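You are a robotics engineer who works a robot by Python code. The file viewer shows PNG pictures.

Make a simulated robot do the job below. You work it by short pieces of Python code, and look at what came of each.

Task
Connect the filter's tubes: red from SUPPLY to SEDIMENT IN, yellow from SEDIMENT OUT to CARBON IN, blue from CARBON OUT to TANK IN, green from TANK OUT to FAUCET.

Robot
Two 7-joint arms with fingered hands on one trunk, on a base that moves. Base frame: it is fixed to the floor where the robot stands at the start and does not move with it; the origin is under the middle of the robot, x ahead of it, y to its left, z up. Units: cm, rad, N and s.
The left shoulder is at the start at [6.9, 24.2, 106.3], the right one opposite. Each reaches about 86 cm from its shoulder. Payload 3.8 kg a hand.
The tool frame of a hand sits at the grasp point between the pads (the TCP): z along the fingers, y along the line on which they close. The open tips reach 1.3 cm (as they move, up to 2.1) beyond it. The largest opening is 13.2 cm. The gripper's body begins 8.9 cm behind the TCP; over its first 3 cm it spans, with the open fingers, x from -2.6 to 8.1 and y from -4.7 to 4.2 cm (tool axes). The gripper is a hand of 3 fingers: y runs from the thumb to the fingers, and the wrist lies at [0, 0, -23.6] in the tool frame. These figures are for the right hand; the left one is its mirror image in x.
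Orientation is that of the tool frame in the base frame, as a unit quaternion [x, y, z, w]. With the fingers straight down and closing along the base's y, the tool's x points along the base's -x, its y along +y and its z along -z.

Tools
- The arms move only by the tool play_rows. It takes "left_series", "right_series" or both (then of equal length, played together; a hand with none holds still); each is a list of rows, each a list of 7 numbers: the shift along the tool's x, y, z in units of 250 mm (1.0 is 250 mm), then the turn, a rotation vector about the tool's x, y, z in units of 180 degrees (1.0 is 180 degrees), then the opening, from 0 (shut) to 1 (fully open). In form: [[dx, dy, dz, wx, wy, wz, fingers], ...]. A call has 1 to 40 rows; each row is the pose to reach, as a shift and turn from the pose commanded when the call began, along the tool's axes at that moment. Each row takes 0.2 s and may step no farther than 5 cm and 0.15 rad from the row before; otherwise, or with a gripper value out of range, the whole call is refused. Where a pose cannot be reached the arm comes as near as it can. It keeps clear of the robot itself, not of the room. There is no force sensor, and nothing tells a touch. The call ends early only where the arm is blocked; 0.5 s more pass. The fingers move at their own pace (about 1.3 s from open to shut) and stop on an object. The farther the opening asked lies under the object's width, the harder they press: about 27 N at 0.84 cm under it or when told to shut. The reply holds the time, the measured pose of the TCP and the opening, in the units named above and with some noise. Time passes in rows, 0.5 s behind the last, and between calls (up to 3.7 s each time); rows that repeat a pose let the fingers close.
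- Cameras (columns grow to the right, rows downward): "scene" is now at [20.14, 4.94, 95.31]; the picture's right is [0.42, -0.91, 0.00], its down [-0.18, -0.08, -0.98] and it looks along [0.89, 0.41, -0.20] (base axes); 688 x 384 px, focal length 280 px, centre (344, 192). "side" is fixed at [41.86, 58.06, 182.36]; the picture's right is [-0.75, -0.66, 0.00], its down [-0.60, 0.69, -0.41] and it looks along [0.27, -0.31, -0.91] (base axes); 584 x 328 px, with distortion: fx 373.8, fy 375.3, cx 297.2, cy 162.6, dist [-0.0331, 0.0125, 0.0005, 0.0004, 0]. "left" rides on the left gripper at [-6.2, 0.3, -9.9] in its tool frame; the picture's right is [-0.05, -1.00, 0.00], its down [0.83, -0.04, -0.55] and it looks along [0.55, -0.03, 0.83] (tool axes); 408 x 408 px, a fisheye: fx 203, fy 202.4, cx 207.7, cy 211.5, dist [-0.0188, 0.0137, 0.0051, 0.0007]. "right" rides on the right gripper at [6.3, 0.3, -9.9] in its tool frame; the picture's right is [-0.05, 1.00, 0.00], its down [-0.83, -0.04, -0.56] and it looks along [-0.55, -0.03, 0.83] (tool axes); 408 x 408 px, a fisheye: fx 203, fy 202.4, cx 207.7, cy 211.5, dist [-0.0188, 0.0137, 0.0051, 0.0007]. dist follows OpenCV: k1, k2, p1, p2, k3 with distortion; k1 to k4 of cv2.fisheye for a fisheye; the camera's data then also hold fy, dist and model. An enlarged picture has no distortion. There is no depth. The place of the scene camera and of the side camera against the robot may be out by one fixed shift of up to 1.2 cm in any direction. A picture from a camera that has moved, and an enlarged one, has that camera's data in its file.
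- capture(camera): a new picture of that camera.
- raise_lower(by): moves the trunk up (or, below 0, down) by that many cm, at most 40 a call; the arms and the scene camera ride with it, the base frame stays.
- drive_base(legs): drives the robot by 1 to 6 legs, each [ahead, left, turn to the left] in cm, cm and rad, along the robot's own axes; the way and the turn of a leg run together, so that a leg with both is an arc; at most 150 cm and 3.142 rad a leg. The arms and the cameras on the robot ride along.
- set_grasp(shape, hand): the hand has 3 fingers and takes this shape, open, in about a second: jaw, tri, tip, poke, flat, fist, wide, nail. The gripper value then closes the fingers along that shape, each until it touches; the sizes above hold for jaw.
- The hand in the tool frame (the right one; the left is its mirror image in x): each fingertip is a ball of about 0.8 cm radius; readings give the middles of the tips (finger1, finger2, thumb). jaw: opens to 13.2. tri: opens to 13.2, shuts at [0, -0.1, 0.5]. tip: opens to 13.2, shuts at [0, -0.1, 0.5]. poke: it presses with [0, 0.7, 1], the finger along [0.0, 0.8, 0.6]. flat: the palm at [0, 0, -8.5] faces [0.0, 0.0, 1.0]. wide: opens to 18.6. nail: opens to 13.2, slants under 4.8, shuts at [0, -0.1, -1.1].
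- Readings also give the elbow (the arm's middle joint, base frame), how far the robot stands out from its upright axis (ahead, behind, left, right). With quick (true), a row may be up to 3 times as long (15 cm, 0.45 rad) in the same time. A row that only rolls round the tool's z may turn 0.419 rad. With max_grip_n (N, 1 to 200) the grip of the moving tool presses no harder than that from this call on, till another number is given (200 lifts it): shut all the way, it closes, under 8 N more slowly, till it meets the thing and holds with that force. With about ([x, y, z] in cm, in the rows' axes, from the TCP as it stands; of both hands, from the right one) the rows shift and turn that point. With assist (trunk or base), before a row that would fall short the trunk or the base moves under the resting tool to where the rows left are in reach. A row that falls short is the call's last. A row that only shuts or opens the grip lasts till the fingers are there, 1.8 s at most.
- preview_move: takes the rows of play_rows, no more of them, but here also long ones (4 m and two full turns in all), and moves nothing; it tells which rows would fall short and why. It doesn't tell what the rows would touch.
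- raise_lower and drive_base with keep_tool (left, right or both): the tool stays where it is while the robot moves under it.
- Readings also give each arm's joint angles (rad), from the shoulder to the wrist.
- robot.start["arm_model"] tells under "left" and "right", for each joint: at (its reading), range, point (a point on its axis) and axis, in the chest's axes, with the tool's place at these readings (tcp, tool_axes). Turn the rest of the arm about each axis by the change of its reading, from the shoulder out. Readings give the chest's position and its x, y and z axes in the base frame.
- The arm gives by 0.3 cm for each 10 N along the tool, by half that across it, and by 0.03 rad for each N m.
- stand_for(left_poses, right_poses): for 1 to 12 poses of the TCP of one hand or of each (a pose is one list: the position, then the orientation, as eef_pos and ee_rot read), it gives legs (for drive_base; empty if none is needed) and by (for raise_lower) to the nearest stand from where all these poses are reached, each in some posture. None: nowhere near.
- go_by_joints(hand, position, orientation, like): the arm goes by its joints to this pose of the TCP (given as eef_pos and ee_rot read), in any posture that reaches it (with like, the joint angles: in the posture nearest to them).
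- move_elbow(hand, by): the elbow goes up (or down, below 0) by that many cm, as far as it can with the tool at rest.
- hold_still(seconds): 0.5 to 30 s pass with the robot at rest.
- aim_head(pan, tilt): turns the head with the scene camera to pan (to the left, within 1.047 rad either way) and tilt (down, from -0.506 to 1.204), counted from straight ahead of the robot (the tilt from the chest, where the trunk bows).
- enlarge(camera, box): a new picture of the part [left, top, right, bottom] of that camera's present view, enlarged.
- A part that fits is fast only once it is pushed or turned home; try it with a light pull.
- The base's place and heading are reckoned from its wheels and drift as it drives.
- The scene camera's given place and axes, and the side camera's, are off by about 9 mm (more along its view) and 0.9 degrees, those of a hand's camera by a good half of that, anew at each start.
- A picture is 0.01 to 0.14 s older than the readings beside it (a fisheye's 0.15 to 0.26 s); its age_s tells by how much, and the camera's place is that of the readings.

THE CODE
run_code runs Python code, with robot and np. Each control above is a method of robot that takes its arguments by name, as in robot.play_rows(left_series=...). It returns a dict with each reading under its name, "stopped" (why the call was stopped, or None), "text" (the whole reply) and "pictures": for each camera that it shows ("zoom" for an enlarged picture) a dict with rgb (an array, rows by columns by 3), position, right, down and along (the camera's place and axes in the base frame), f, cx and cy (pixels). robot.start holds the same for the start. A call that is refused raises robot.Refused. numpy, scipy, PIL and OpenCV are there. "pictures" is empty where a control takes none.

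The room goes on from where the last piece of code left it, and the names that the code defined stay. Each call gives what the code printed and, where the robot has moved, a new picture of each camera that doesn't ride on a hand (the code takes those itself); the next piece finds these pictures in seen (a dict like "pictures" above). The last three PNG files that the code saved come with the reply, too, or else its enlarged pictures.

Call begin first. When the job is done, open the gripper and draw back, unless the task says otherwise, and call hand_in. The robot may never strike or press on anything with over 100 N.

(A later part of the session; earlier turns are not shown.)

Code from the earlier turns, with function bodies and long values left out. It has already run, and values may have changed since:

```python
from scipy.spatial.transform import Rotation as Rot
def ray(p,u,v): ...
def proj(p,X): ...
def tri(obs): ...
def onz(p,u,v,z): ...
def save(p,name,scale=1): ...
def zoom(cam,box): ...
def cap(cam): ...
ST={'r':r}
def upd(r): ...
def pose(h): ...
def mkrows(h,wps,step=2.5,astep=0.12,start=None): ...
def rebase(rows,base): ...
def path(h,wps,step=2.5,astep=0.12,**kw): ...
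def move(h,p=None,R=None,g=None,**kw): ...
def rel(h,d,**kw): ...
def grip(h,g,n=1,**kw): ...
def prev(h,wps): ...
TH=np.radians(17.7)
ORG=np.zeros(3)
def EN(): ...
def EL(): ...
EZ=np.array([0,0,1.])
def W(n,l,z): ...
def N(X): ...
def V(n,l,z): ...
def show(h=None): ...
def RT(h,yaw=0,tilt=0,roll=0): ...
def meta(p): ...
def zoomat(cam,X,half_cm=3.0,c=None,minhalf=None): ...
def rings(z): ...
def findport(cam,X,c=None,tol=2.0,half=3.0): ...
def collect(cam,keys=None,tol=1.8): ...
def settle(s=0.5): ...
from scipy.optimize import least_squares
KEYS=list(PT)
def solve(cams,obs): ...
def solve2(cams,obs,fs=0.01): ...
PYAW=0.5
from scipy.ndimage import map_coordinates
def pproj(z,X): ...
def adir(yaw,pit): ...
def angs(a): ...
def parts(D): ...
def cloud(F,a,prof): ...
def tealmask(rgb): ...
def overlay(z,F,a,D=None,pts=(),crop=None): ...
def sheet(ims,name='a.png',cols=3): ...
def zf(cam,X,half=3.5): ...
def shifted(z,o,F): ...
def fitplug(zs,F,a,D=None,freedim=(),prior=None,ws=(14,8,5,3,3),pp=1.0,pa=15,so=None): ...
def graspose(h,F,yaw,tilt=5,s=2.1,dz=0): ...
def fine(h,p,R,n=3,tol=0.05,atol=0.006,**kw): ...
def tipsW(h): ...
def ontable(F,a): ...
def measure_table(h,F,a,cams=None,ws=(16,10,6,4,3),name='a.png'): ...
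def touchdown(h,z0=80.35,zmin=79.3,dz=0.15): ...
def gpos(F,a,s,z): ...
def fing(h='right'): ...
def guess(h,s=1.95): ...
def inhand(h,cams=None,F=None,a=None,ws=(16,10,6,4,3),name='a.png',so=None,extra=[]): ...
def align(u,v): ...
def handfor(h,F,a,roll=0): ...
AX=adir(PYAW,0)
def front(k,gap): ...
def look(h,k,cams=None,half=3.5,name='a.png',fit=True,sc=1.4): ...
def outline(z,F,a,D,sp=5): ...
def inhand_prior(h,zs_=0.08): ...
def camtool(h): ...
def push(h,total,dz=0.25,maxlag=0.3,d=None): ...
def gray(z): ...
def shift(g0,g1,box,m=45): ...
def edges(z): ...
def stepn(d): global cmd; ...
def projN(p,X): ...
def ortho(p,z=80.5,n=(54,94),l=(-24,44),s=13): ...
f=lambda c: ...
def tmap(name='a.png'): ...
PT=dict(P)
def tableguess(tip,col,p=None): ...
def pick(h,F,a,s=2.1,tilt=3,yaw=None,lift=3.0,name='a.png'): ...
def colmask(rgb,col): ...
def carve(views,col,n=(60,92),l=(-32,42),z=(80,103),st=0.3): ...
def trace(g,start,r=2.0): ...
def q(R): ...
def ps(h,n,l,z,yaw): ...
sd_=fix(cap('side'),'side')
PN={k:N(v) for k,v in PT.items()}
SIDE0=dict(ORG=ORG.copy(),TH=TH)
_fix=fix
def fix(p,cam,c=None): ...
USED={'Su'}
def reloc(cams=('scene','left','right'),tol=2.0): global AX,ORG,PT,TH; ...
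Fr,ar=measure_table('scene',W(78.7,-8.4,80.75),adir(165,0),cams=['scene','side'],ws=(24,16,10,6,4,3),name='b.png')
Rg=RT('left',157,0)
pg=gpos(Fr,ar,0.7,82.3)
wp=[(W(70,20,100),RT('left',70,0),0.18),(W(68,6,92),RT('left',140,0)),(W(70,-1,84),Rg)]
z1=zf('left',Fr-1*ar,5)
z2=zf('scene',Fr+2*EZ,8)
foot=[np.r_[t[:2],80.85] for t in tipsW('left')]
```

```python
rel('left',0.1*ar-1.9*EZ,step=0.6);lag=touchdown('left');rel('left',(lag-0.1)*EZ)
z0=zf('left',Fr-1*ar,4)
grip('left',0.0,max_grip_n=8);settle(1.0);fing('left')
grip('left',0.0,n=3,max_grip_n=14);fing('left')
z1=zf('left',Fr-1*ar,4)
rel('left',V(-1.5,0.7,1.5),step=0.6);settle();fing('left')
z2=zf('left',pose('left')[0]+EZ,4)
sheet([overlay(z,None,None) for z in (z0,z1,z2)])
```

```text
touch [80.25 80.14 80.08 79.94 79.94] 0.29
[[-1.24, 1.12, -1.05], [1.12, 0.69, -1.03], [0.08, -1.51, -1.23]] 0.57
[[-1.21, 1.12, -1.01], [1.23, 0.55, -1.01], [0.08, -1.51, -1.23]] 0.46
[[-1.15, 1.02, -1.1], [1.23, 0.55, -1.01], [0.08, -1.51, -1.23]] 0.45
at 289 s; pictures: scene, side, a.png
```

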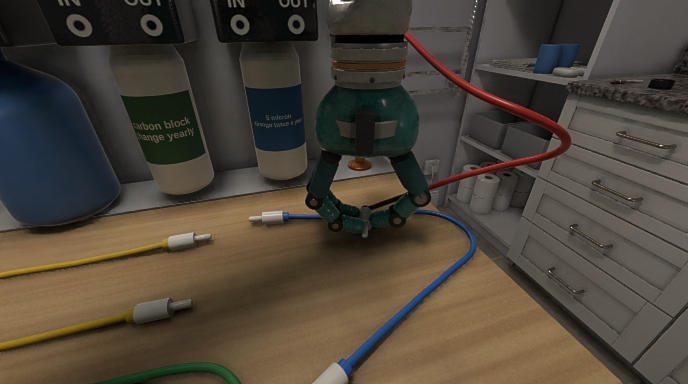

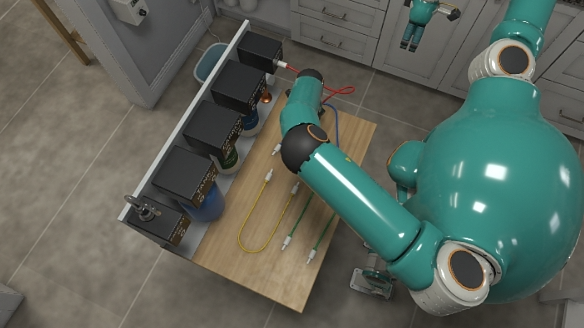

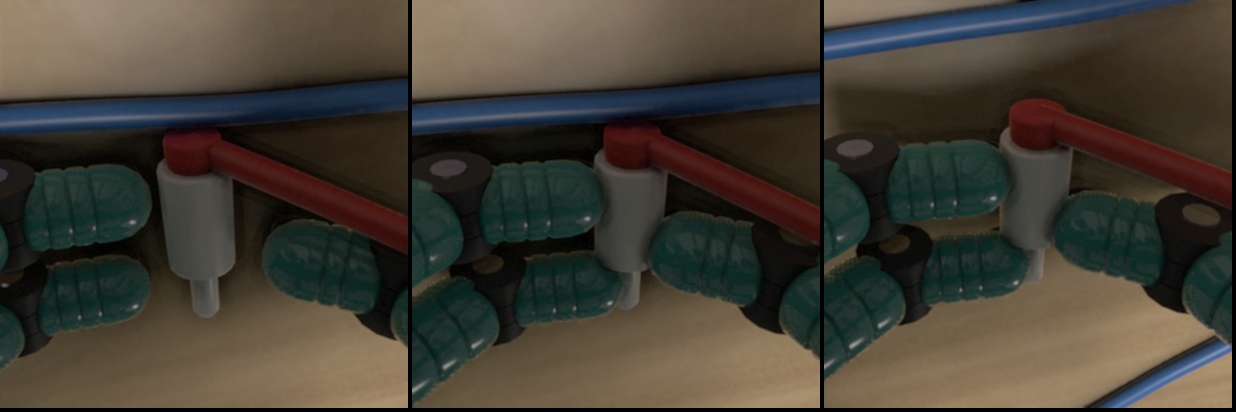

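```python
path('left',[(W(74.5,-2,82),RT('left',140,0)),(W(74,-1,81.5),RT('left',75,0))],step=1.0,astep=0.1);settle();show('left');fing('left')
z1=zf('left',pose('left')[0]+EZ,6)
sheet([overlay(z1,None,None),cap('left')['rgb'],cap('right')['rgb']])
```

```text
left nlz [74.162 -0.851 81.48 ] x [ 0.256  0.967 -0.001] z [-0.004 -0.    -1.   ] gap 0.45 q [2.002, 0.38, -1.892, 1.576, 1.784, -0.979, 1.246] elb [ 69.86   23.785 121.4  ]
[[-1.15, 1.02, -1.1], [1.23, 0.55, -1.01], [0.08, -1.51, -1.23]] 0.45
at 297 s; pictures: scene, side, a.png
```

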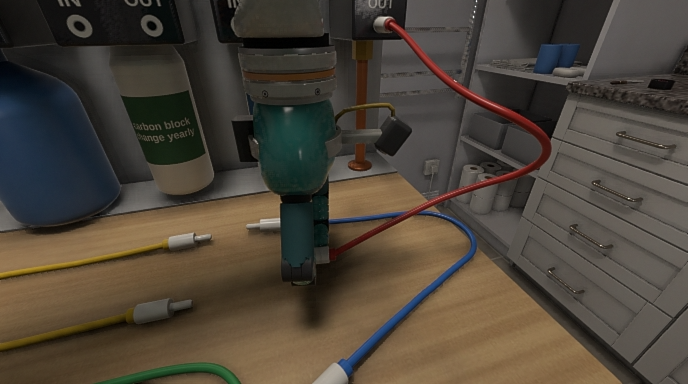

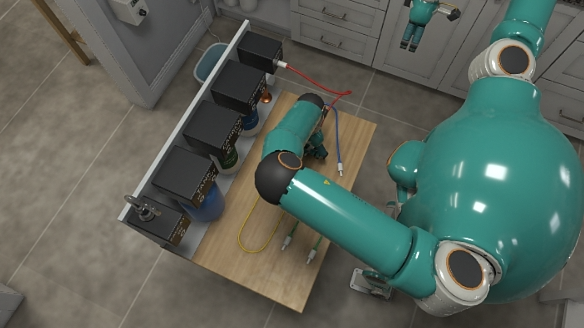

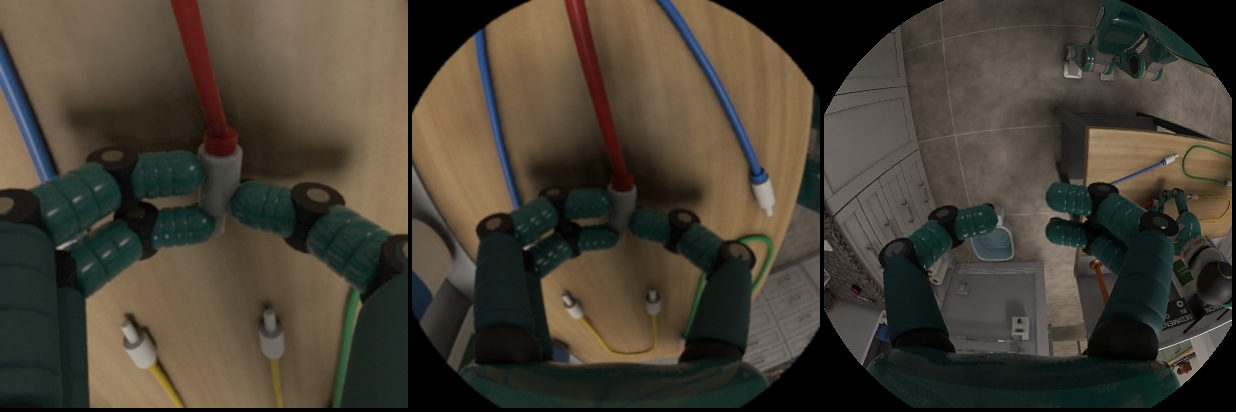

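```python
move('left',W(74,-1.5,80.3),RT('left',60,0),step=0.6);lag=touchdown('left');rel('left',(lag+0.02)*EZ)
z0=zf('left',pose('left')[0]+EZ,4)
grip('left',0.15,n=2);settle();fing('left')
z1=zf('left',pose('left')[0]+EZ,4)
sheet([overlay(z,None,None) for z in (z0,z1)]+[cap('left')['rgb']])
```

```text
touch [80.33 80.23 80.14 80.11] 0.23
[[-1.15, 1.75, -1.0], [1.17, 1.79, -1.05], [0.0, -1.89, -1.13]] 1.74
at 303 s; pictures: scene, side, a.png
```

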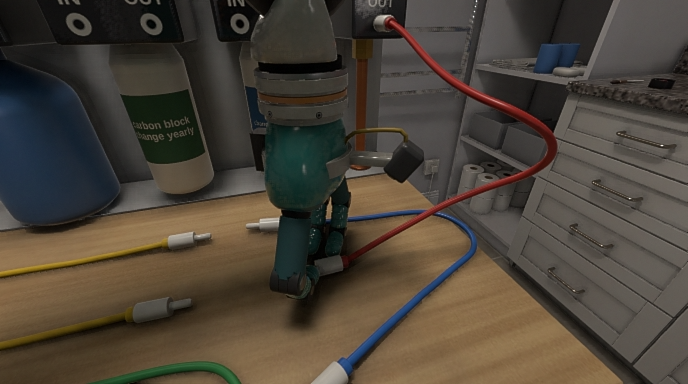

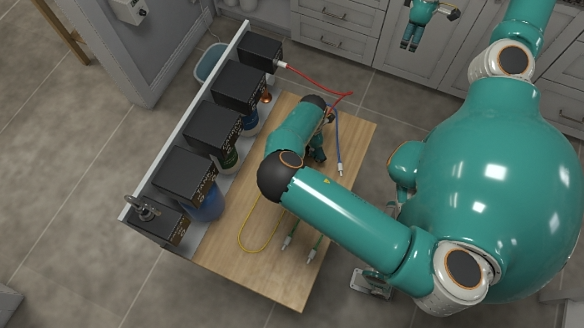

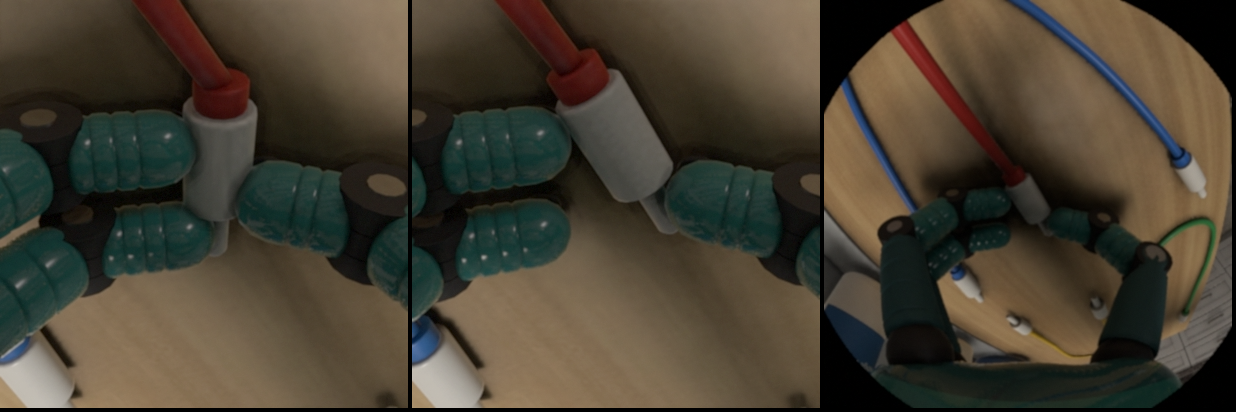

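```python
grip('left',0.0,n=3,max_grip_n=6);settle(1.0);fing('left')
ims=[overlay(zf('left',pose('left')[0]+EZ,4),None,None)]
p,R=pose('left');move('left',W(74.5,-1.5,p[2]+0.05),RT('left',88,0),step=0.6,astep=0.08)
grip('left',0.122,n=2);settle();fing('left');show('left')
ims.append(overlay(zf('left',pose('left')[0]+EZ,4),None,None))
for i in range(2):
    rel('left',-1.0*adir(88,0),step=0.5);ims.append(overlay(zf('left',pose('left')[0]+EZ,4),None,None))
sheet(ims,cols=4)
```

```text
[[-1.19, 1.12, -1.12], [1.23, 0.63, -1.2], [-0.04, -1.14, -1.34]] 0.42
[[-1.23, 1.67, -1.08], [1.24, 1.6, -1.07], [-0.02, -1.71, -1.21]] 1.56
left nlz [74.281 -1.48  80.26 ] x [ 0.039  0.999 -0.002] z [ 0.001 -0.002 -1.   ] gap 1.56 q [2.0, 0.346, -1.92, 1.543, 1.792, -0.949, 1.463] elb [ 69.736  22.931 120.92 ]
at 310 s; pictures: scene, side, a.png
```

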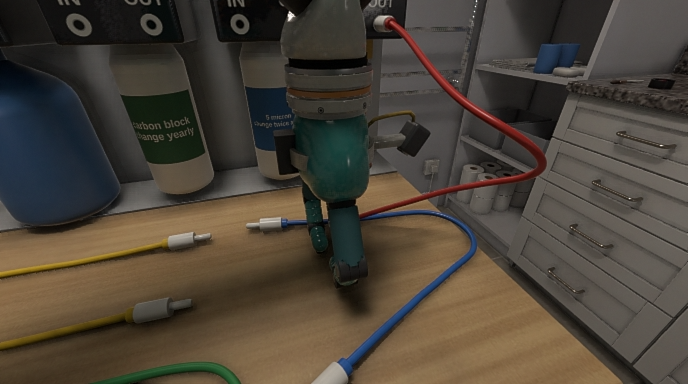

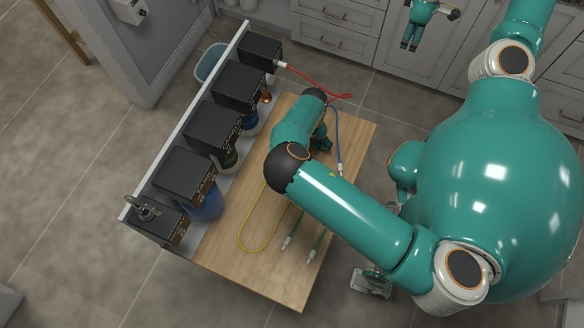

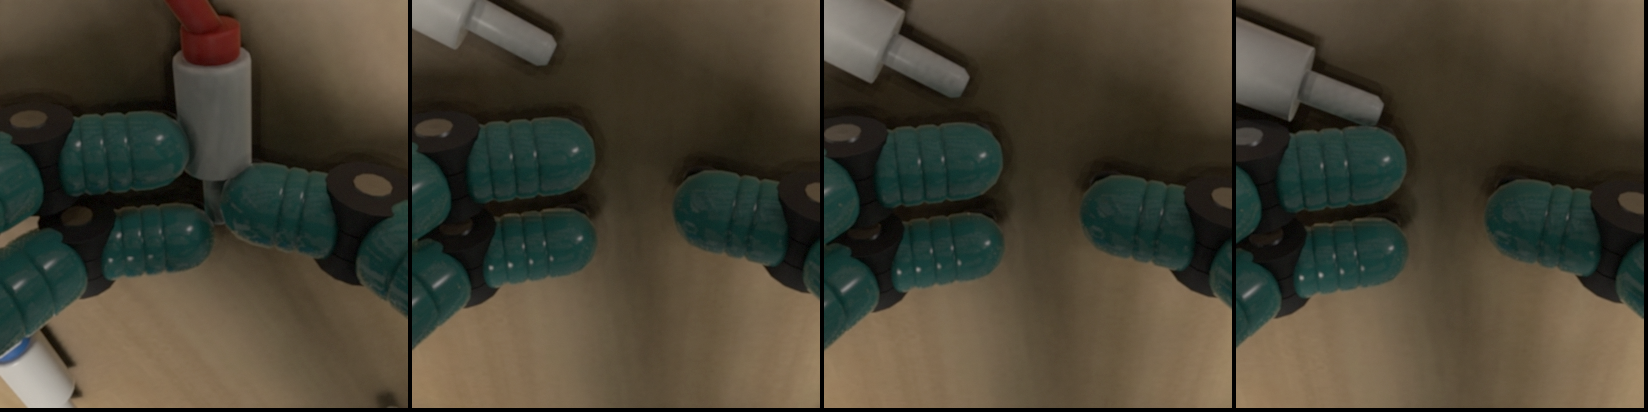

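```python
rel('left',V(-1,2,3),step=1.0);move('left',W(70,18,96),RT('left',60,0));settle()
z1=zf('scene',W(79,-7,81),5);z2=zf('side',W(79,-7,81),5)
sheet([overlay(z,None,None) for z in (z1,z2)]+[ortho(fix(cap('scene'),'scene'))],cols=2)
```

```text
at 314 s; pictures: scene, side, a.png
```

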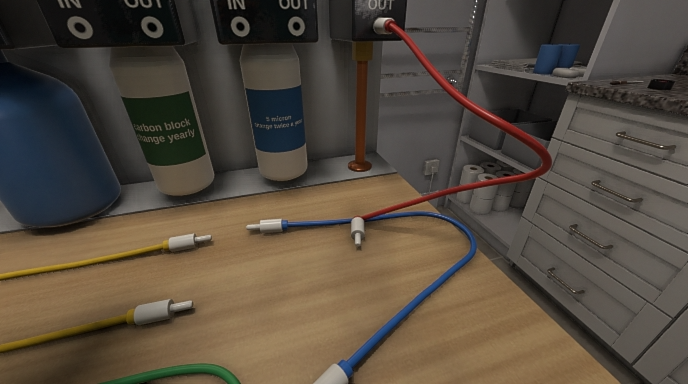

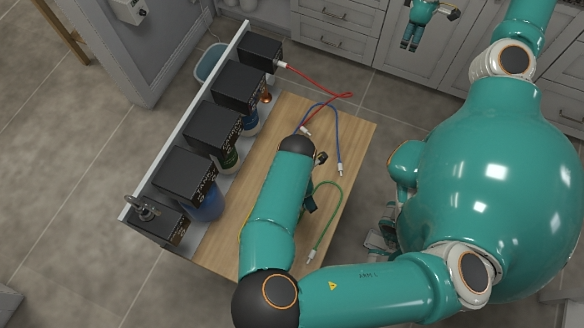

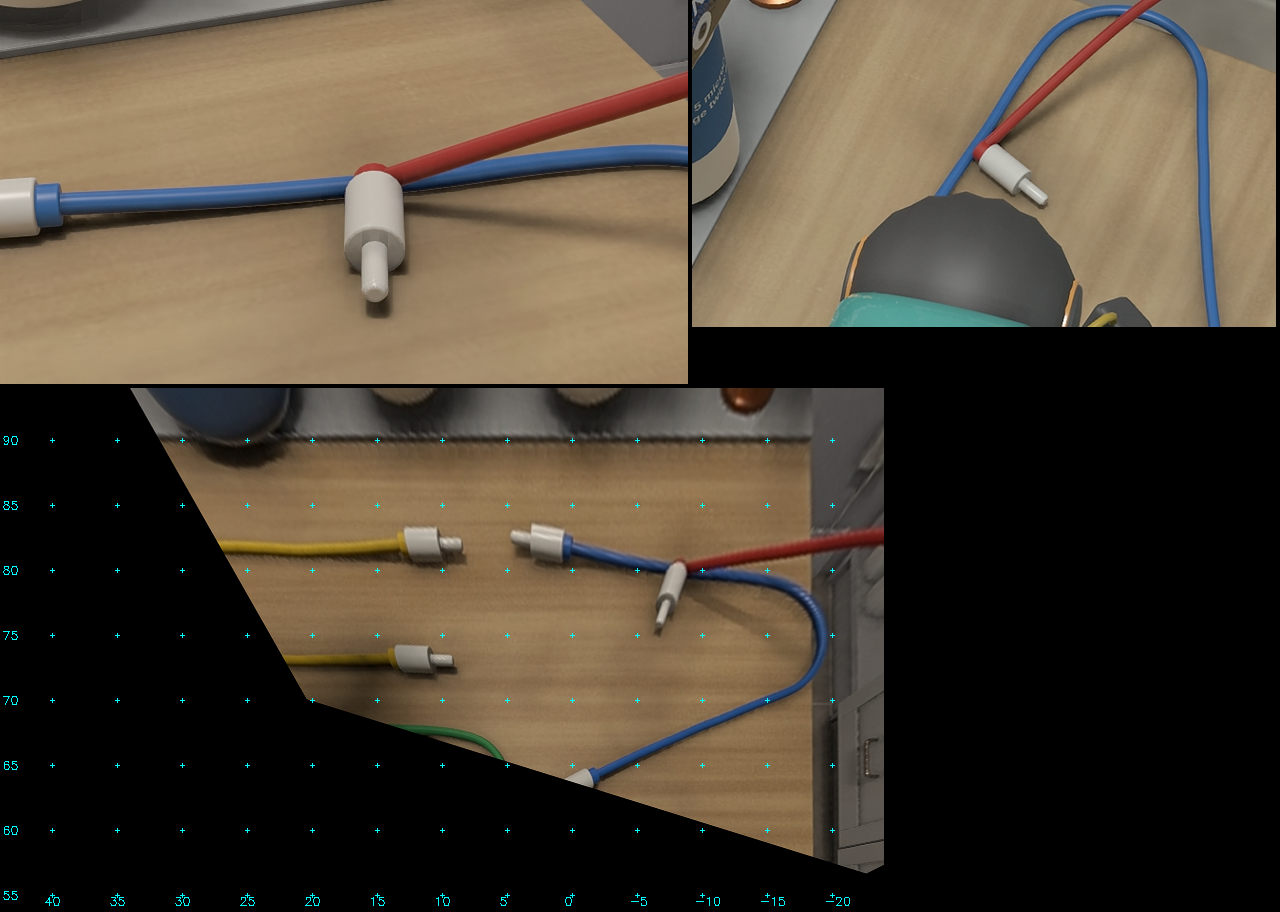

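```python
def RZX(z,x):
    z=np.array(z,float);z/=np.linalg.norm(z);x=np.array(x,float);x=x-z*(x@z);x/=np.linalg.norm(x)
    return Rot.from_matrix(np.array([x,np.cross(z,x),z]).T)
Rb=RZX(V(0.5,0.82,-0.28),EZ)
wp=[(W(60,-30,98),Rb,0.4),(W(63.5,-26.5,93.5),Rb)]
print(prev('right',wp+[(W(68,-18.5,91),Rb)]))
print(prev('right',[(W(60,-30,98),RZX(V(0.5,0.82,-0.28),-EZ))]))
show()
```

```text
right hand would fall short: row 9, 10, 11 (row 9: joint 2, 3, 5 at its end (1 is at the shoulder); short by 3.9 cm and 0.0 rad; another posture of the arm reaches the last pose; with assist the robot looks for a place from which the rows are in reach)
right fingertips at the last pose, as now bent (base frame): [[73.1, 1.8, 92.4], [72.8, 1.2, 90.1], [68.7, 2.4, 91.3]]
right hand would fall short: row 2, 3, 4, 5, 6 (row 2: joint 2, 4 at its end (1 is at the shoulder); short by 1.5 cm and 0.279 rad; another posture of the arm reaches the last pose; with assist the robot looks for a place from which the rows are in reach)
right fingertips at the last pose, as now bent (base frame): [[64.7, -11.3, 97.1], [64.9, -10.7, 99.4], [69.0, -12.1, 98.3]]
left nlz [69.589 17.82  95.94 ] x [0.495 0.869 0.004] z [ 0.003  0.003 -1.   ] gap 1.56 q [2.232, 1.105, -1.887, 2.201, 1.848, -1.115, 0.876] elb [ 61.94   43.644 131.91 ]
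right nlz [ 57.652 -29.976 106.06 ] x [-1.     0.005  0.   ] z [ 0.  0. -1.] gap 2.7 q [1.941, 2.094, -1.302, 2.473, 2.072, -1.621, -0.747] elb [ 35.62  -49.983 126.84 ]
at 314 s; pictures: scene, side
```

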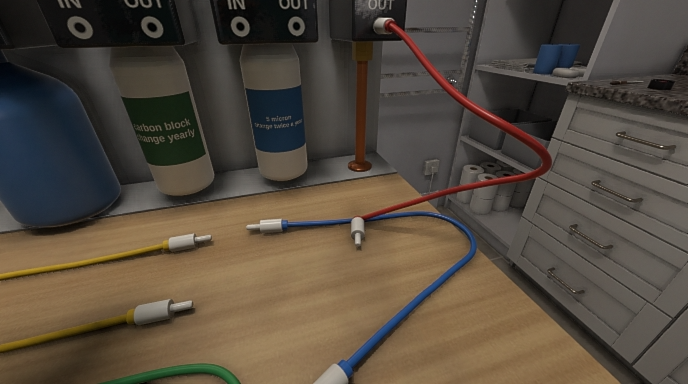

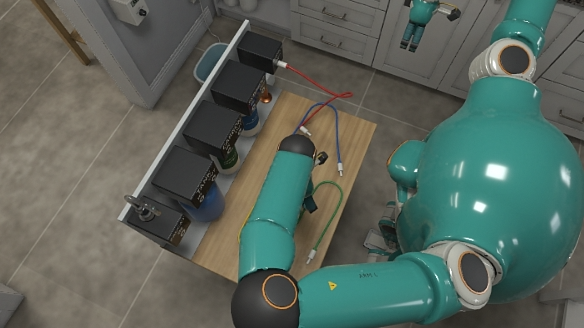

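```python
AM=robot.start['arm_model']
def chest():
    r=ST['r'];return np.array(r['chest position'],float),Rot.from_matrix(np.array(r['chest axes'],float).T)
def fk(h,qq):
    m=AM[h];R=Rot.identity();t=np.zeros(3);pts=[]
    for i in range(7):
        pt=np.array(m['point'][i]);ax=np.array(m['axis'][i]);ax=ax/np.linalg.norm(ax)
        pts.append(R.apply(pt)+t);Ri=Rot.from_rotvec(ax*(qq[i]-m['at'][i]))
        t=R.apply(pt-Ri.apply(pt))+t;R=R*Ri
    c,Cr=chest();T=Rot.from_matrix(np.array(m['tool_axes']).T)
    return c+Cr.apply(R.apply(m['tcp'])+t),Cr*R*T,c+Cr.apply(np.array(pts))
for h in('left','right'):
    p,R,pts=fk(h,ST['r'][h+'_joint angles']);print(h,N(p)-N(pose(h)[0]),np.degrees((R.inv()*pose(h)[1]).magnitude()),N(pts[1]),N(pts[3]))
Rr_=RT('right',35,25);move('right',W(64,-27,102),Rr_,g=0.5);settle();show('right')
Sc=fix(zoom('scene',[330,10,590,250]),'scene');Sd=fix(zoom('side',[265,45,375,145]),'side');Sh=fix(cap('right'),'right')
g=carve([Sc,Sd,Sh],'red',l=(-26,-4),st=0.25);print(len(g));TR=trace(g,(85,-13.3,100.5));print(np.round(TR,1).tolist())
save(Sh,'a.png',1.5)
```

```text
left [-0.102  0.001  0.048] 0.17604420613229046 [ 37.613  27.747 117.848] [ 61.848  43.837 132.061]
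right [ 0.088 -0.031 -0.01 ] 0.1596625972536739 [ 37.69  -19.046 117.307] [ 35.645 -49.933 126.804]
right nlz [ 64.265 -27.165 102.07 ] x [-0.74  -0.522 -0.424] z [ 0.346  0.245 -0.906] gap 6.6 q [0.717, 2.562, -0.656, 2.513, 2.429, -0.503, -1.976] elb [ 32.398 -39.697 140.04 ]
1311
[[85.1, -13.4, 100.4], [83.8, -13.6, 99.9], [81.9, -13.6, 99.3], [80.5, -13.6, 98.7], [79.2, -13.5, 98.2], [77.8, -13.5, 97.6], [76.5, -13.5, 97.0], [75.1, -13.4, 96.6], [73.7, -13.5, 96.1], [72.9, -13.7, 95.8], [69.1, -14.6, 94.7], [67.9, -17.9, 91.9], [68.4, -18.5, 90.9], [69.3, -18.8, 90.0], [70.5, -18.9, 89.2], [71.6, -18.3, 88.4], [72.7, -17.6, 87.7], [73.6, -16.7, 86.9], [74.5, -15.9, 86.2], [75.3, -15.0, 85.5], [76.1, -14.1, 84.7], [76.8, -13.0, 83.9], [77.5, -12.0, 83.2], [78.2, -10.9, 82.5], [78.8, -9.8, 81.8], [79.4, -9.0, 81.1]]
at 317 s; pictures: scene, side, a.png
```

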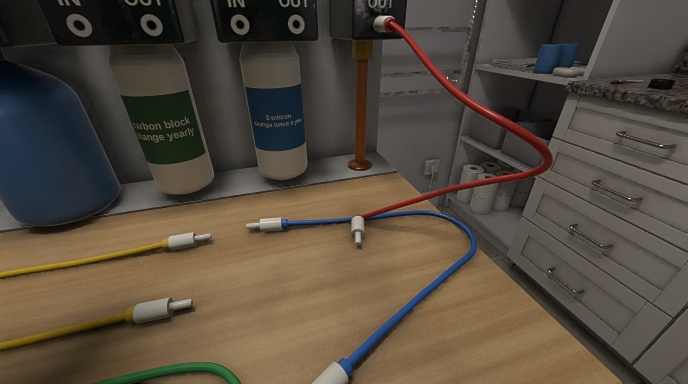

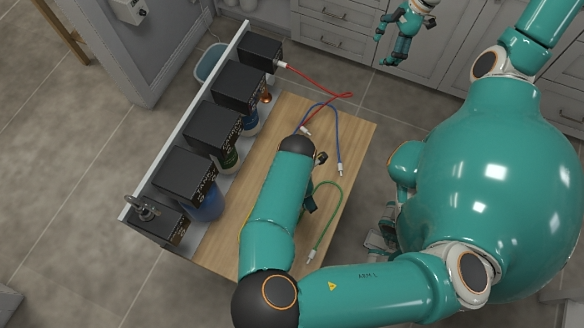

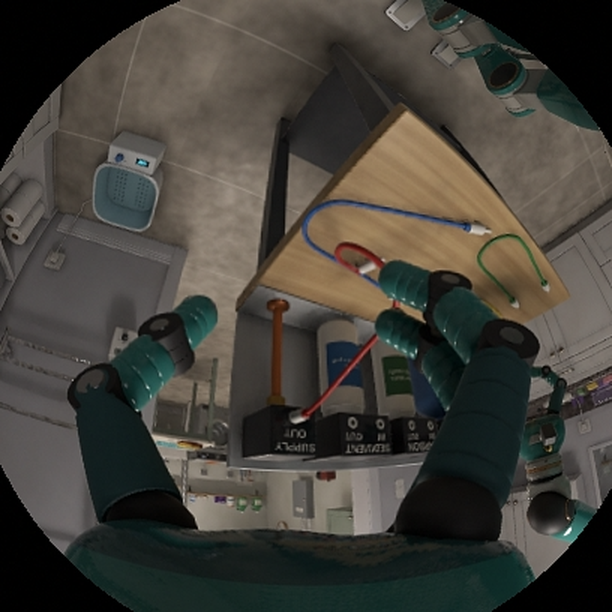

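```python
move('right',W(73,-33,105),RT('right',10,0),g=0.2);show('right')
Fr,ar=measure_table('scene',W(77.1,-7.3,80.75),adir(162,0),cams=['scene'],ws=(24,16,10,6,4,3),name='b.png')
Rg=RT('left',158,0);pg=gpos(Fr,ar,0.7,82.0)
path('left',[(W(68,6,92),RT('left',140,0),0.18),(W(70,-1,84),Rg)]);move('left',pg,Rg,step=1.0);settle();show('left')
z1=zf('left',Fr-1*ar,4)
F_,a_,_,q_,zz=fitplug([z1],Fr,ar,prior=ontable,so=[0.01],ws=(16,10,6,4,3));print(N(F_),angs(a_),q_)
foot=[np.r_[t[:2],80.85] for t in tipsW('left')]
sheet([overlay(z1,F_,a_,pts=foot)])
```

```text
right nlz [ 73.186 -33.034 105.02 ] x [-0.985 -0.172 -0.   ] z [ 0.     0.002 -1.   ] gap 2.56 q [-0.07, 2.442, 0.204, 1.836, 2.353, -1.183, -1.415] elb [ 45.58  -40.084 138.14 ]
plug [76.895 -7.099 80.766] [160.9   0.4] ([112], 0.08, [-0.0, -0.0])
left nlz [77.497 -7.31  82.19 ] x [-0.93   0.368 -0.002] z [ 0.003  0.001 -1.   ] gap 2.29 q [2.037, 0.159, -1.93, 1.206, 2.005, -1.019, 2.494] elb [ 68.01   16.993 120.18 ]
[76.636 -6.823 80.843] (160.97999799150895, -0.6111372764691491) ([113], 0.43, [0.0, 0.0])
at 326 s; pictures: scene, side, b.png, a.png
```

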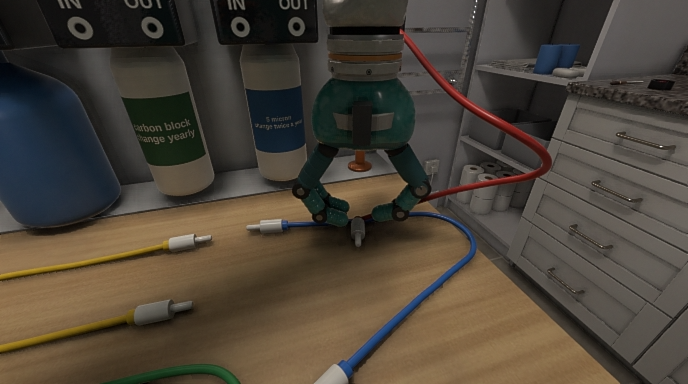

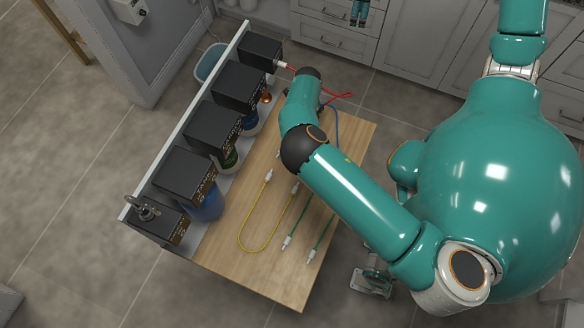

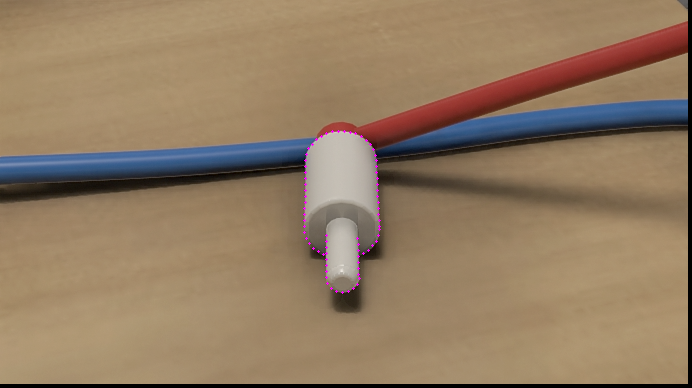

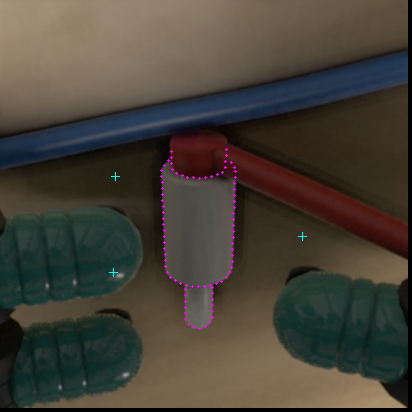

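```python
Rg=RT('left',162,0);pg=gpos(F_,a_,0.8,80.35)
move('left',pg,Rg,step=0.6);lag=touchdown('left');rel('left',(lag-0.1)*EZ)
grip('left',0.0,max_grip_n=8);settle(1.0);fing('left')
grip('left',0.0,n=3,max_grip_n=18);fing('left')
z1=zf('left',Fr-1*ar,4)
rel('left',V(-1.5,0.7,1.5),step=0.6);settle();fing('left')
z2=zf('left',pose('left')[0]+EZ,4)
path('left',[(W(74,-1,83),RT('left',130,0)),(W(75,8,85),RT('left',90,0)),(W(77,17,84),RT('left',88,0))],step=1.2,astep=0.1);settle();fing('left');show('left')
z3=zf('left',pose('left')[0]+EZ,4)
sheet([overlay(z,None,None) for z in (z1,z2,z3)]+[cap('left')['rgb']],cols=4)
```

```text
touch [80.41 80.18 80.07 79.84 79.84 79.72 79.69 79.7 ] 0.34
[[-1.15, 1.24, -1.22], [1.18, 0.96, -1.19], [0.0, -1.54, -1.28]] 0.94
[[-1.15, 1.24, -1.22], [1.18, 0.96, -1.19], [0.01, -1.37, -1.25]] 0.89
[[-1.19, 1.17, -1.04], [1.18, 0.96, -1.19], [0.01, -1.37, -1.25]] 0.81
[[-1.19, 1.17, -1.04], [1.18, 0.96, -1.19], [0.01, -1.37, -1.25]] 0.81
left nlz [76.833 16.958 84.16 ] x [ 0.035  0.999 -0.001] z [-0.002 -0.001 -1.   ] gap 0.81 q [2.039, 0.881, -2.023, 1.878, 1.738, -0.918, 1.243] elb [ 67.061  39.281 125.56 ]
at 342 s; pictures: scene, side, a.png
```

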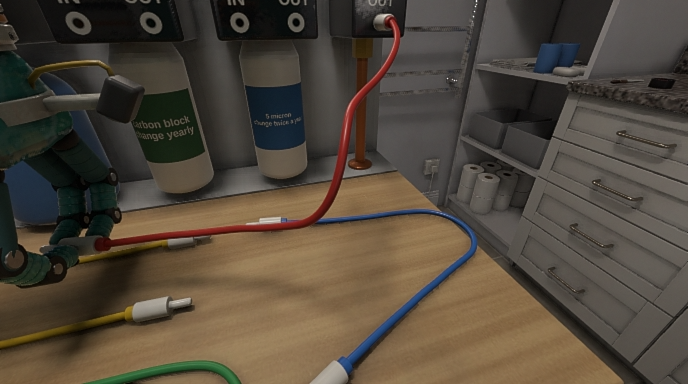

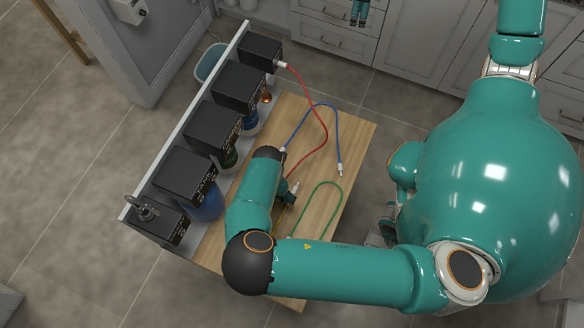

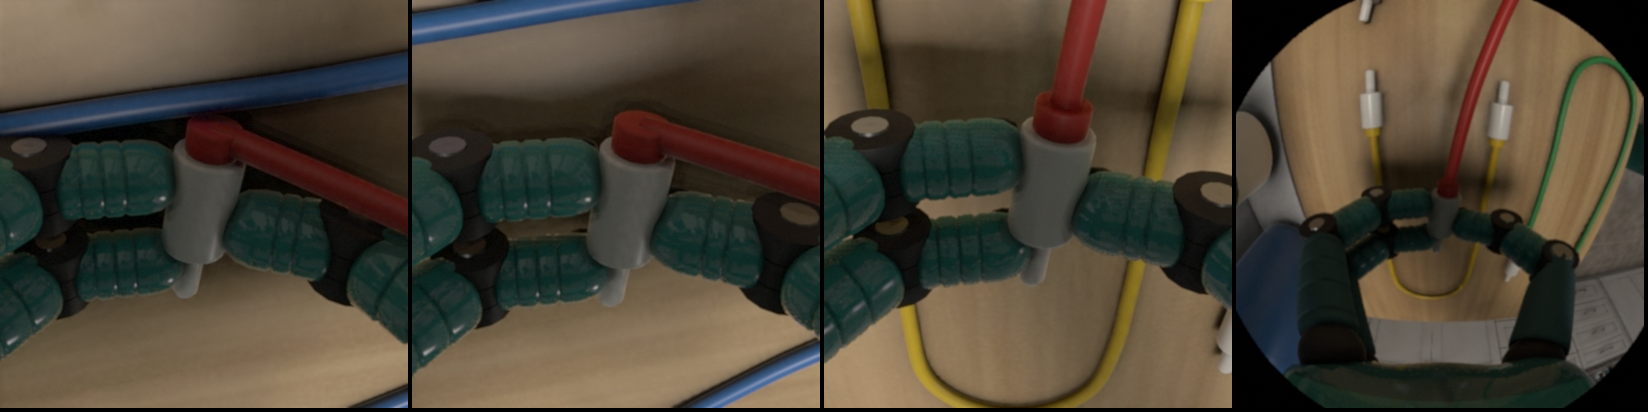

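```python
move('left',W(77.2,18,80.4),RT('left',86,0),step=0.8);settle()
upd(robot.aim_head(pan=0.0,tilt=0.6));settle()
Sc=fix(cap('scene'),'scene');Sd=fix(zoom('side',[250,50,370,200]),'side');Sh=fix(cap('right'),'right');Sl=fix(cap('left'),'left')
g=carve([Sc,Sh],'red',l=(-16,15),st=0.25);print(len(g));print(np.round(trace(g,(85,-13.3,100.5)),1).tolist())
g=carve([Sc,Sd],'red',l=(-16,15),st=0.25);print(len(g));print(np.round(trace(g,(85,-13.3,100.5)),1).tolist())
sheet([overlay(Sd,None,None),Sh['rgb'],Sl['rgb']])
```

```text
2719
[]
2515
[[84.6, -13.6, 99.6], [84.2, -13.8, 98.5], [83.9, -13.7, 98.0], [83.1, -13.0, 98.1], [80.8, -11.3, 97.9], [79.9, -10.4, 96.8], [79.0, -9.5, 96.1], [78.2, -8.4, 95.6], [77.3, -7.3, 95.2], [76.5, -6.2, 94.9], [75.6, -5.1, 94.7], [74.6, -4.1, 94.4], [73.6, -3.1, 93.9], [72.6, -2.3, 93.3], [71.7, -1.5, 92.5], [71.1, -0.7, 91.4], [70.8, 0.0, 90.2], [70.9, 0.7, 89.0], [71.4, 1.4, 87.8], [72.0, 2.2, 86.9], [72.7, 3.2, 86.1], [73.4, 4.2, 85.2], [74.1, 5.3, 84.5], [74.6, 6.5, 83.9], [75.0, 7.8, 83.4], [75.3, 9.1, 83.0], [75.7, 10.4, 82.6], [76.0, 11.8, 82.3], [76.0, 12.8, 82.5]]
at 346 s; pictures: scene, side, a.png
```

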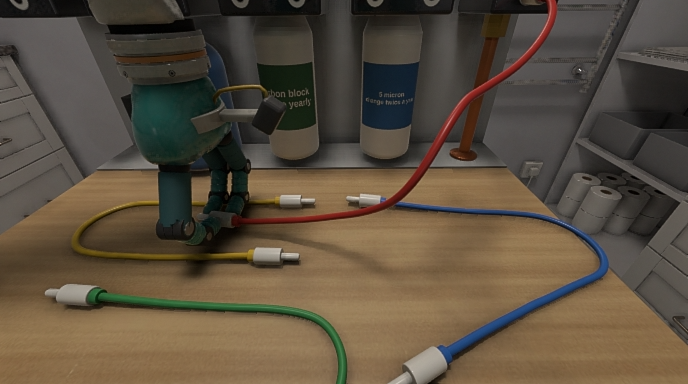

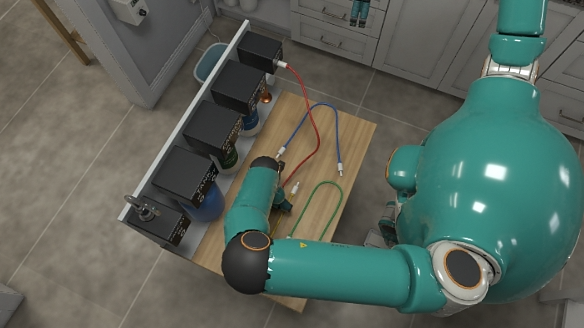

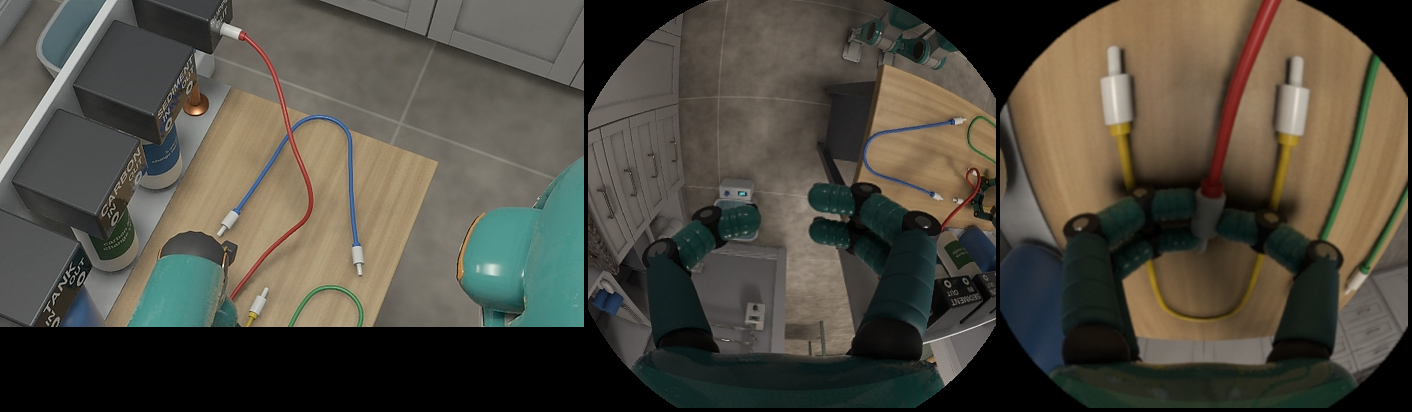

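```python
move('left',W(77.2,19,92),RT('left',80,0),step=1.2);settle(1.0)
upd(robot.aim_head(pan=0.0,tilt=0.4));settle()
Sc=fix(cap('scene'),'scene');Sd=fix(zoom('side',[250,50,370,200]),'side')
g=carve([Sc,Sd],'red',l=(-16,16),st=0.25);print(len(g));TR=trace(g,(85,-13.3,100.5));print(np.round(TR,1).tolist())
sheet([overlay(Sd,None,None),cap('left')['rgb']])
```

```text
3006
[[85.0, -13.2, 100.4], [84.4, -13.4, 99.4], [83.5, -13.0, 99.0], [81.4, -11.5, 99.7], [80.5, -10.6, 100.0], [79.5, -9.8, 99.6], [78.4, -8.9, 98.5], [77.4, -7.8, 98.4], [76.5, -6.7, 98.5], [75.4, -5.6, 98.8], [74.4, -4.7, 98.8], [73.2, -4.0, 98.8], [71.9, -3.3, 98.8], [70.6, -2.6, 98.6], [69.6, -1.9, 98.0], [68.9, -1.2, 96.8], [68.7, -0.2, 95.7], [68.9, 0.7, 94.6], [69.6, 1.7, 93.8], [70.4, 2.8, 93.2], [71.2, 3.9, 92.9], [72.0, 5.1, 92.7], [72.7, 6.3, 92.6], [73.3, 7.7, 92.6], [73.8, 9.1, 92.7], [74.4, 10.4, 92.7], [74.8, 11.8, 92.8], [75.2, 13.1, 92.9], [75.3, 14.0, 93.1]]
at 351 s; pictures: scene, side, a.png
```

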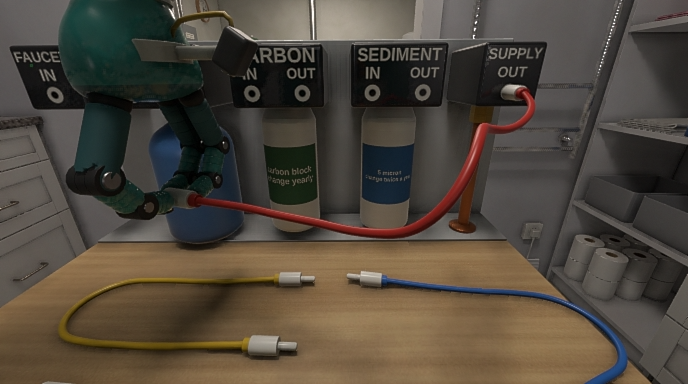

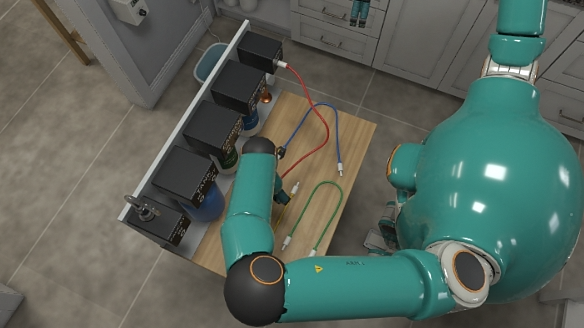

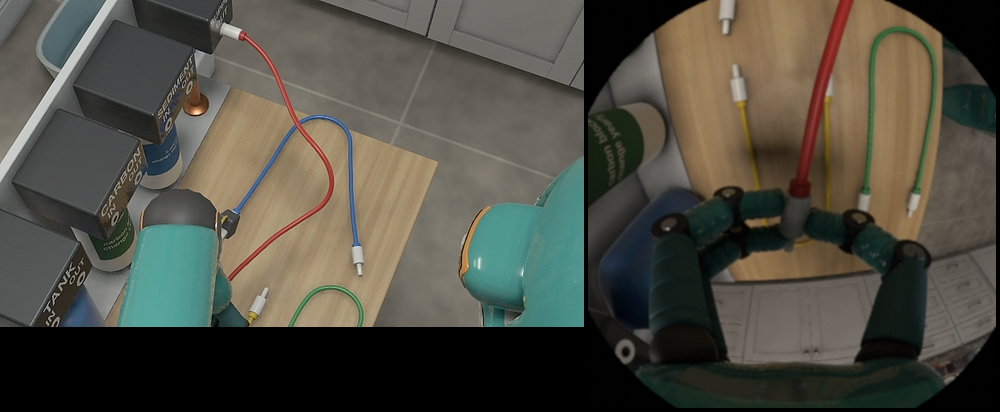

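```python
Rp=RT('right',57,-3);Xp=W(71.8,4.8,92.7)
wp=[(W(70,-15,108),RT('right',30,0),0.25),(Xp+V(-1,-2,11),Rp),(Xp+2.5*EZ,Rp)]
print(prev('right',wp+[(Xp-12*EZ,Rp)]))
path('right',wp,step=2.0);settle();show()
def tubefit(views,X,t,col,half=2.5):
    """line through the tube near X from the mid-lines of its colour mask in several pinhole views"""
    obs=[]
    for z in views:
        m=colmask(z['rgb'],col).astype(np.float32);P2=pproj(z,X+np.outer(np.linspace(-half,half,11),t))
        d=P2[-1]-P2[0];d/=np.linalg.norm(d);nn=np.array([-d[1],d[0]]);sc=z['f']/((X-z['position'])@z['along']);ss=np.arange(-1.5*sc,1.5*sc,0.5)
        for p in P2:
            v=map_coordinates(m,[p[1]+ss*nn[1],p[0]+ss*nn[0]],order=1);w=v.sum()*0.5/sc
            if 0.45<w<1.0: obs.append((z,p+nn*(v@ss)/v.sum()))
    u=np.cross(t,EZ);u/=np.linalg.norm(u);v=np.cross(u,t)
    def f(x):
        c=X+x[0]*u+x[1]*v;d=t+x[2]*u+x[3]*v;res=[]
        for z,p in obs:
            o,r_=ray(z,*p);n_=np.cross(r_,d);res.append((c-o)@n_/np.linalg.norm(n_)/0.05)
        return np.r_[res,x[:2]/1.0,x[2:]/0.3]
    s=least_squares(f,np.zeros(4),loss='soft_l1');x=s.x;d=t+x[2]*u+x[3]*v
    print('tube',N(X+x[0]*u+x[1]*v),angs(d),[sum(o[0] is z for o in obs) for z in views])
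    return X+x[0]*u+x[1]*v,d/np.linalg.norm(d)
vs=[zf('right',Xp,4),zf('scene',Xp,4)]
Xp,tp=tubefit(vs,Xp,adir(57,-5),'red')
sheet([overlay(z,None,None,pts=[Xp,Xp+1.2*tp,Xp-1.2*tp]) for z in vs])
```

```text
right hand would fall short: row 4, 5, 6, 7, 8, 9, 10 (row 4: joint 2 at its end (1 is at the shoulder); short by 2.4 cm and 0.052 rad; another posture of the arm reaches the last pose; with assist the robot looks for a place from which the rows are in reach)
right fingertips at the last pose, as now bent (base frame): [[64.6, 25.7, 81.5], [65.2, 28.0, 81.4], [69.1, 25.7, 81.6]]
left nlz [77.003 19.198 91.73 ] x [0.172 0.985 0.   ] z [ 0.  0. -1.] gap 0.8 q [2.152, 1.025, -1.967, 1.934, 1.857, -1.056, 1.004] elb [ 64.032  42.133 129.34 ]
right nlz [ 70.123 -11.312 106.8  ] x [-0.818 -0.575  0.02 ] z [-0.014 -0.014 -1.   ] gap 3.08 q [-0.843, 2.562, 1.501, 1.936, 2.087, -1.491, -1.03] elb [ 56.202 -37.216 132.08 ]
tube [71.56   4.99  93.026] (56.99158141716187, -8.167647499868734) [0, 11]
at 354 s; pictures: scene, side, a.png
```

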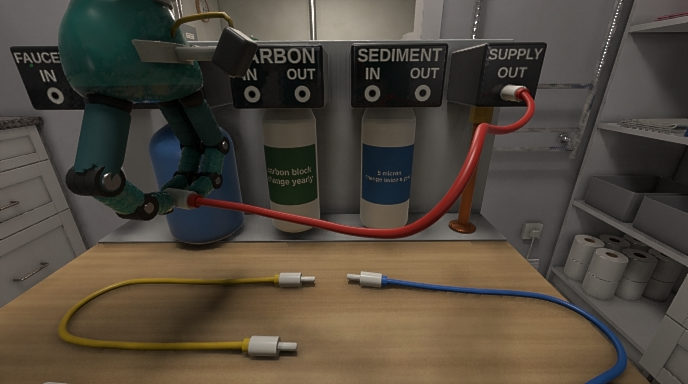

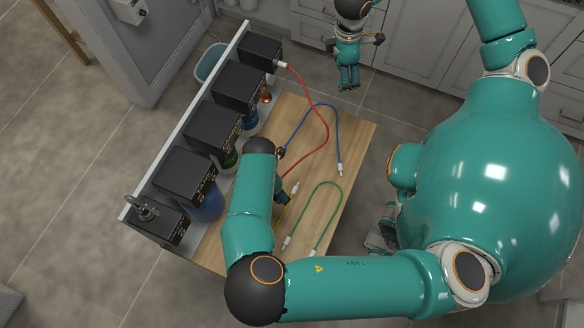

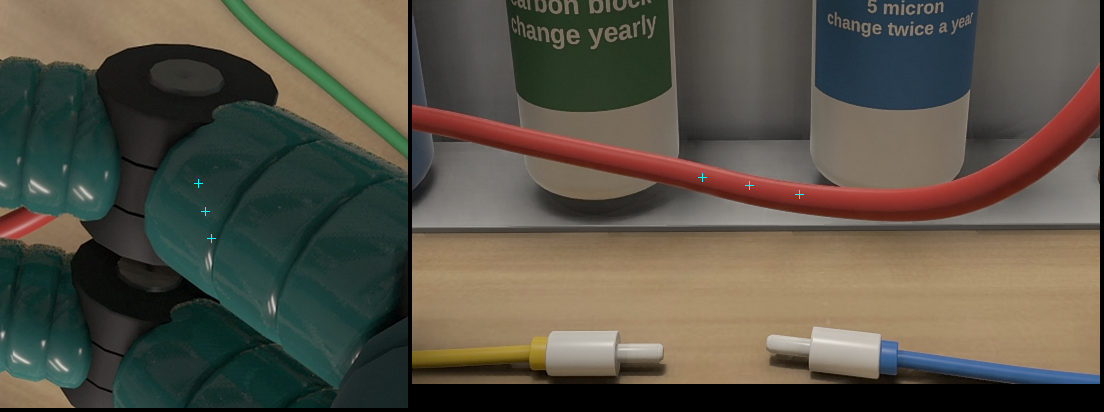

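```python
move('right',W(70,-35,110),RT('right',20,0));show('right')
try:
    r=upd(robot.go_by_joints(hand='right',position=W(70,-35,110).tolist(),orientation=q(RT('right',20,0)),like=[1.9,1.6,-1.2,2.0,1.95,-1.6,-1.2]))
except robot.Refused as e: print(e)
show()
wp=[(W(70,-15,108),RT('right',30,0),0.25),(Xp+V(-1,-2,11),Rp),(Xp+2.5*EZ,Rp)]
print(prev('right',wp+[(Xp-12*EZ,Rp)]))
```

```text
right nlz [ 70.087 -34.834 110.   ] x [-0.937 -0.349 -0.006] z [ 0.004  0.008 -1.   ] gap 3.08 q [-0.761, 2.033, 1.34, 1.817, 1.998, -1.707, -1.374] elb [ 43.724 -47.917 128.35 ]
left nlz [76.993 19.201 91.72 ] x [0.172 0.985 0.   ] z [ 0.  0. -1.] gap 0.8 q [2.194, 1.026, -1.995, 1.943, 1.874, -1.042, 1.0] elb [ 64.332  42.118 129.69 ]
right nlz [ 69.986 -35.138 109.97 ] x [-0.94  -0.341 -0.003] z [ 0.002  0.002 -1.   ] gap 3.08 q [-1.18, 2.025, 1.813, 1.817, 1.944, -1.77, -1.347] elb [ 43.846 -48.252 126.7  ]
right hand would fall short: row 4, 5, 6, 7, 8, 9, 10 (row 4: joint 2 at its end (1 is at the shoulder); short by 2.1 cm and 0.052 rad; another posture of the arm reaches the last pose; with assist the robot looks for a place from which the rows are in reach)
right fingertips at the last pose, as now bent (base frame): [[64.2, 25.9, 82.1], [64.8, 28.2, 82.0], [69.2, 25.8, 82.2]]
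at 363 s; pictures: scene, side
```

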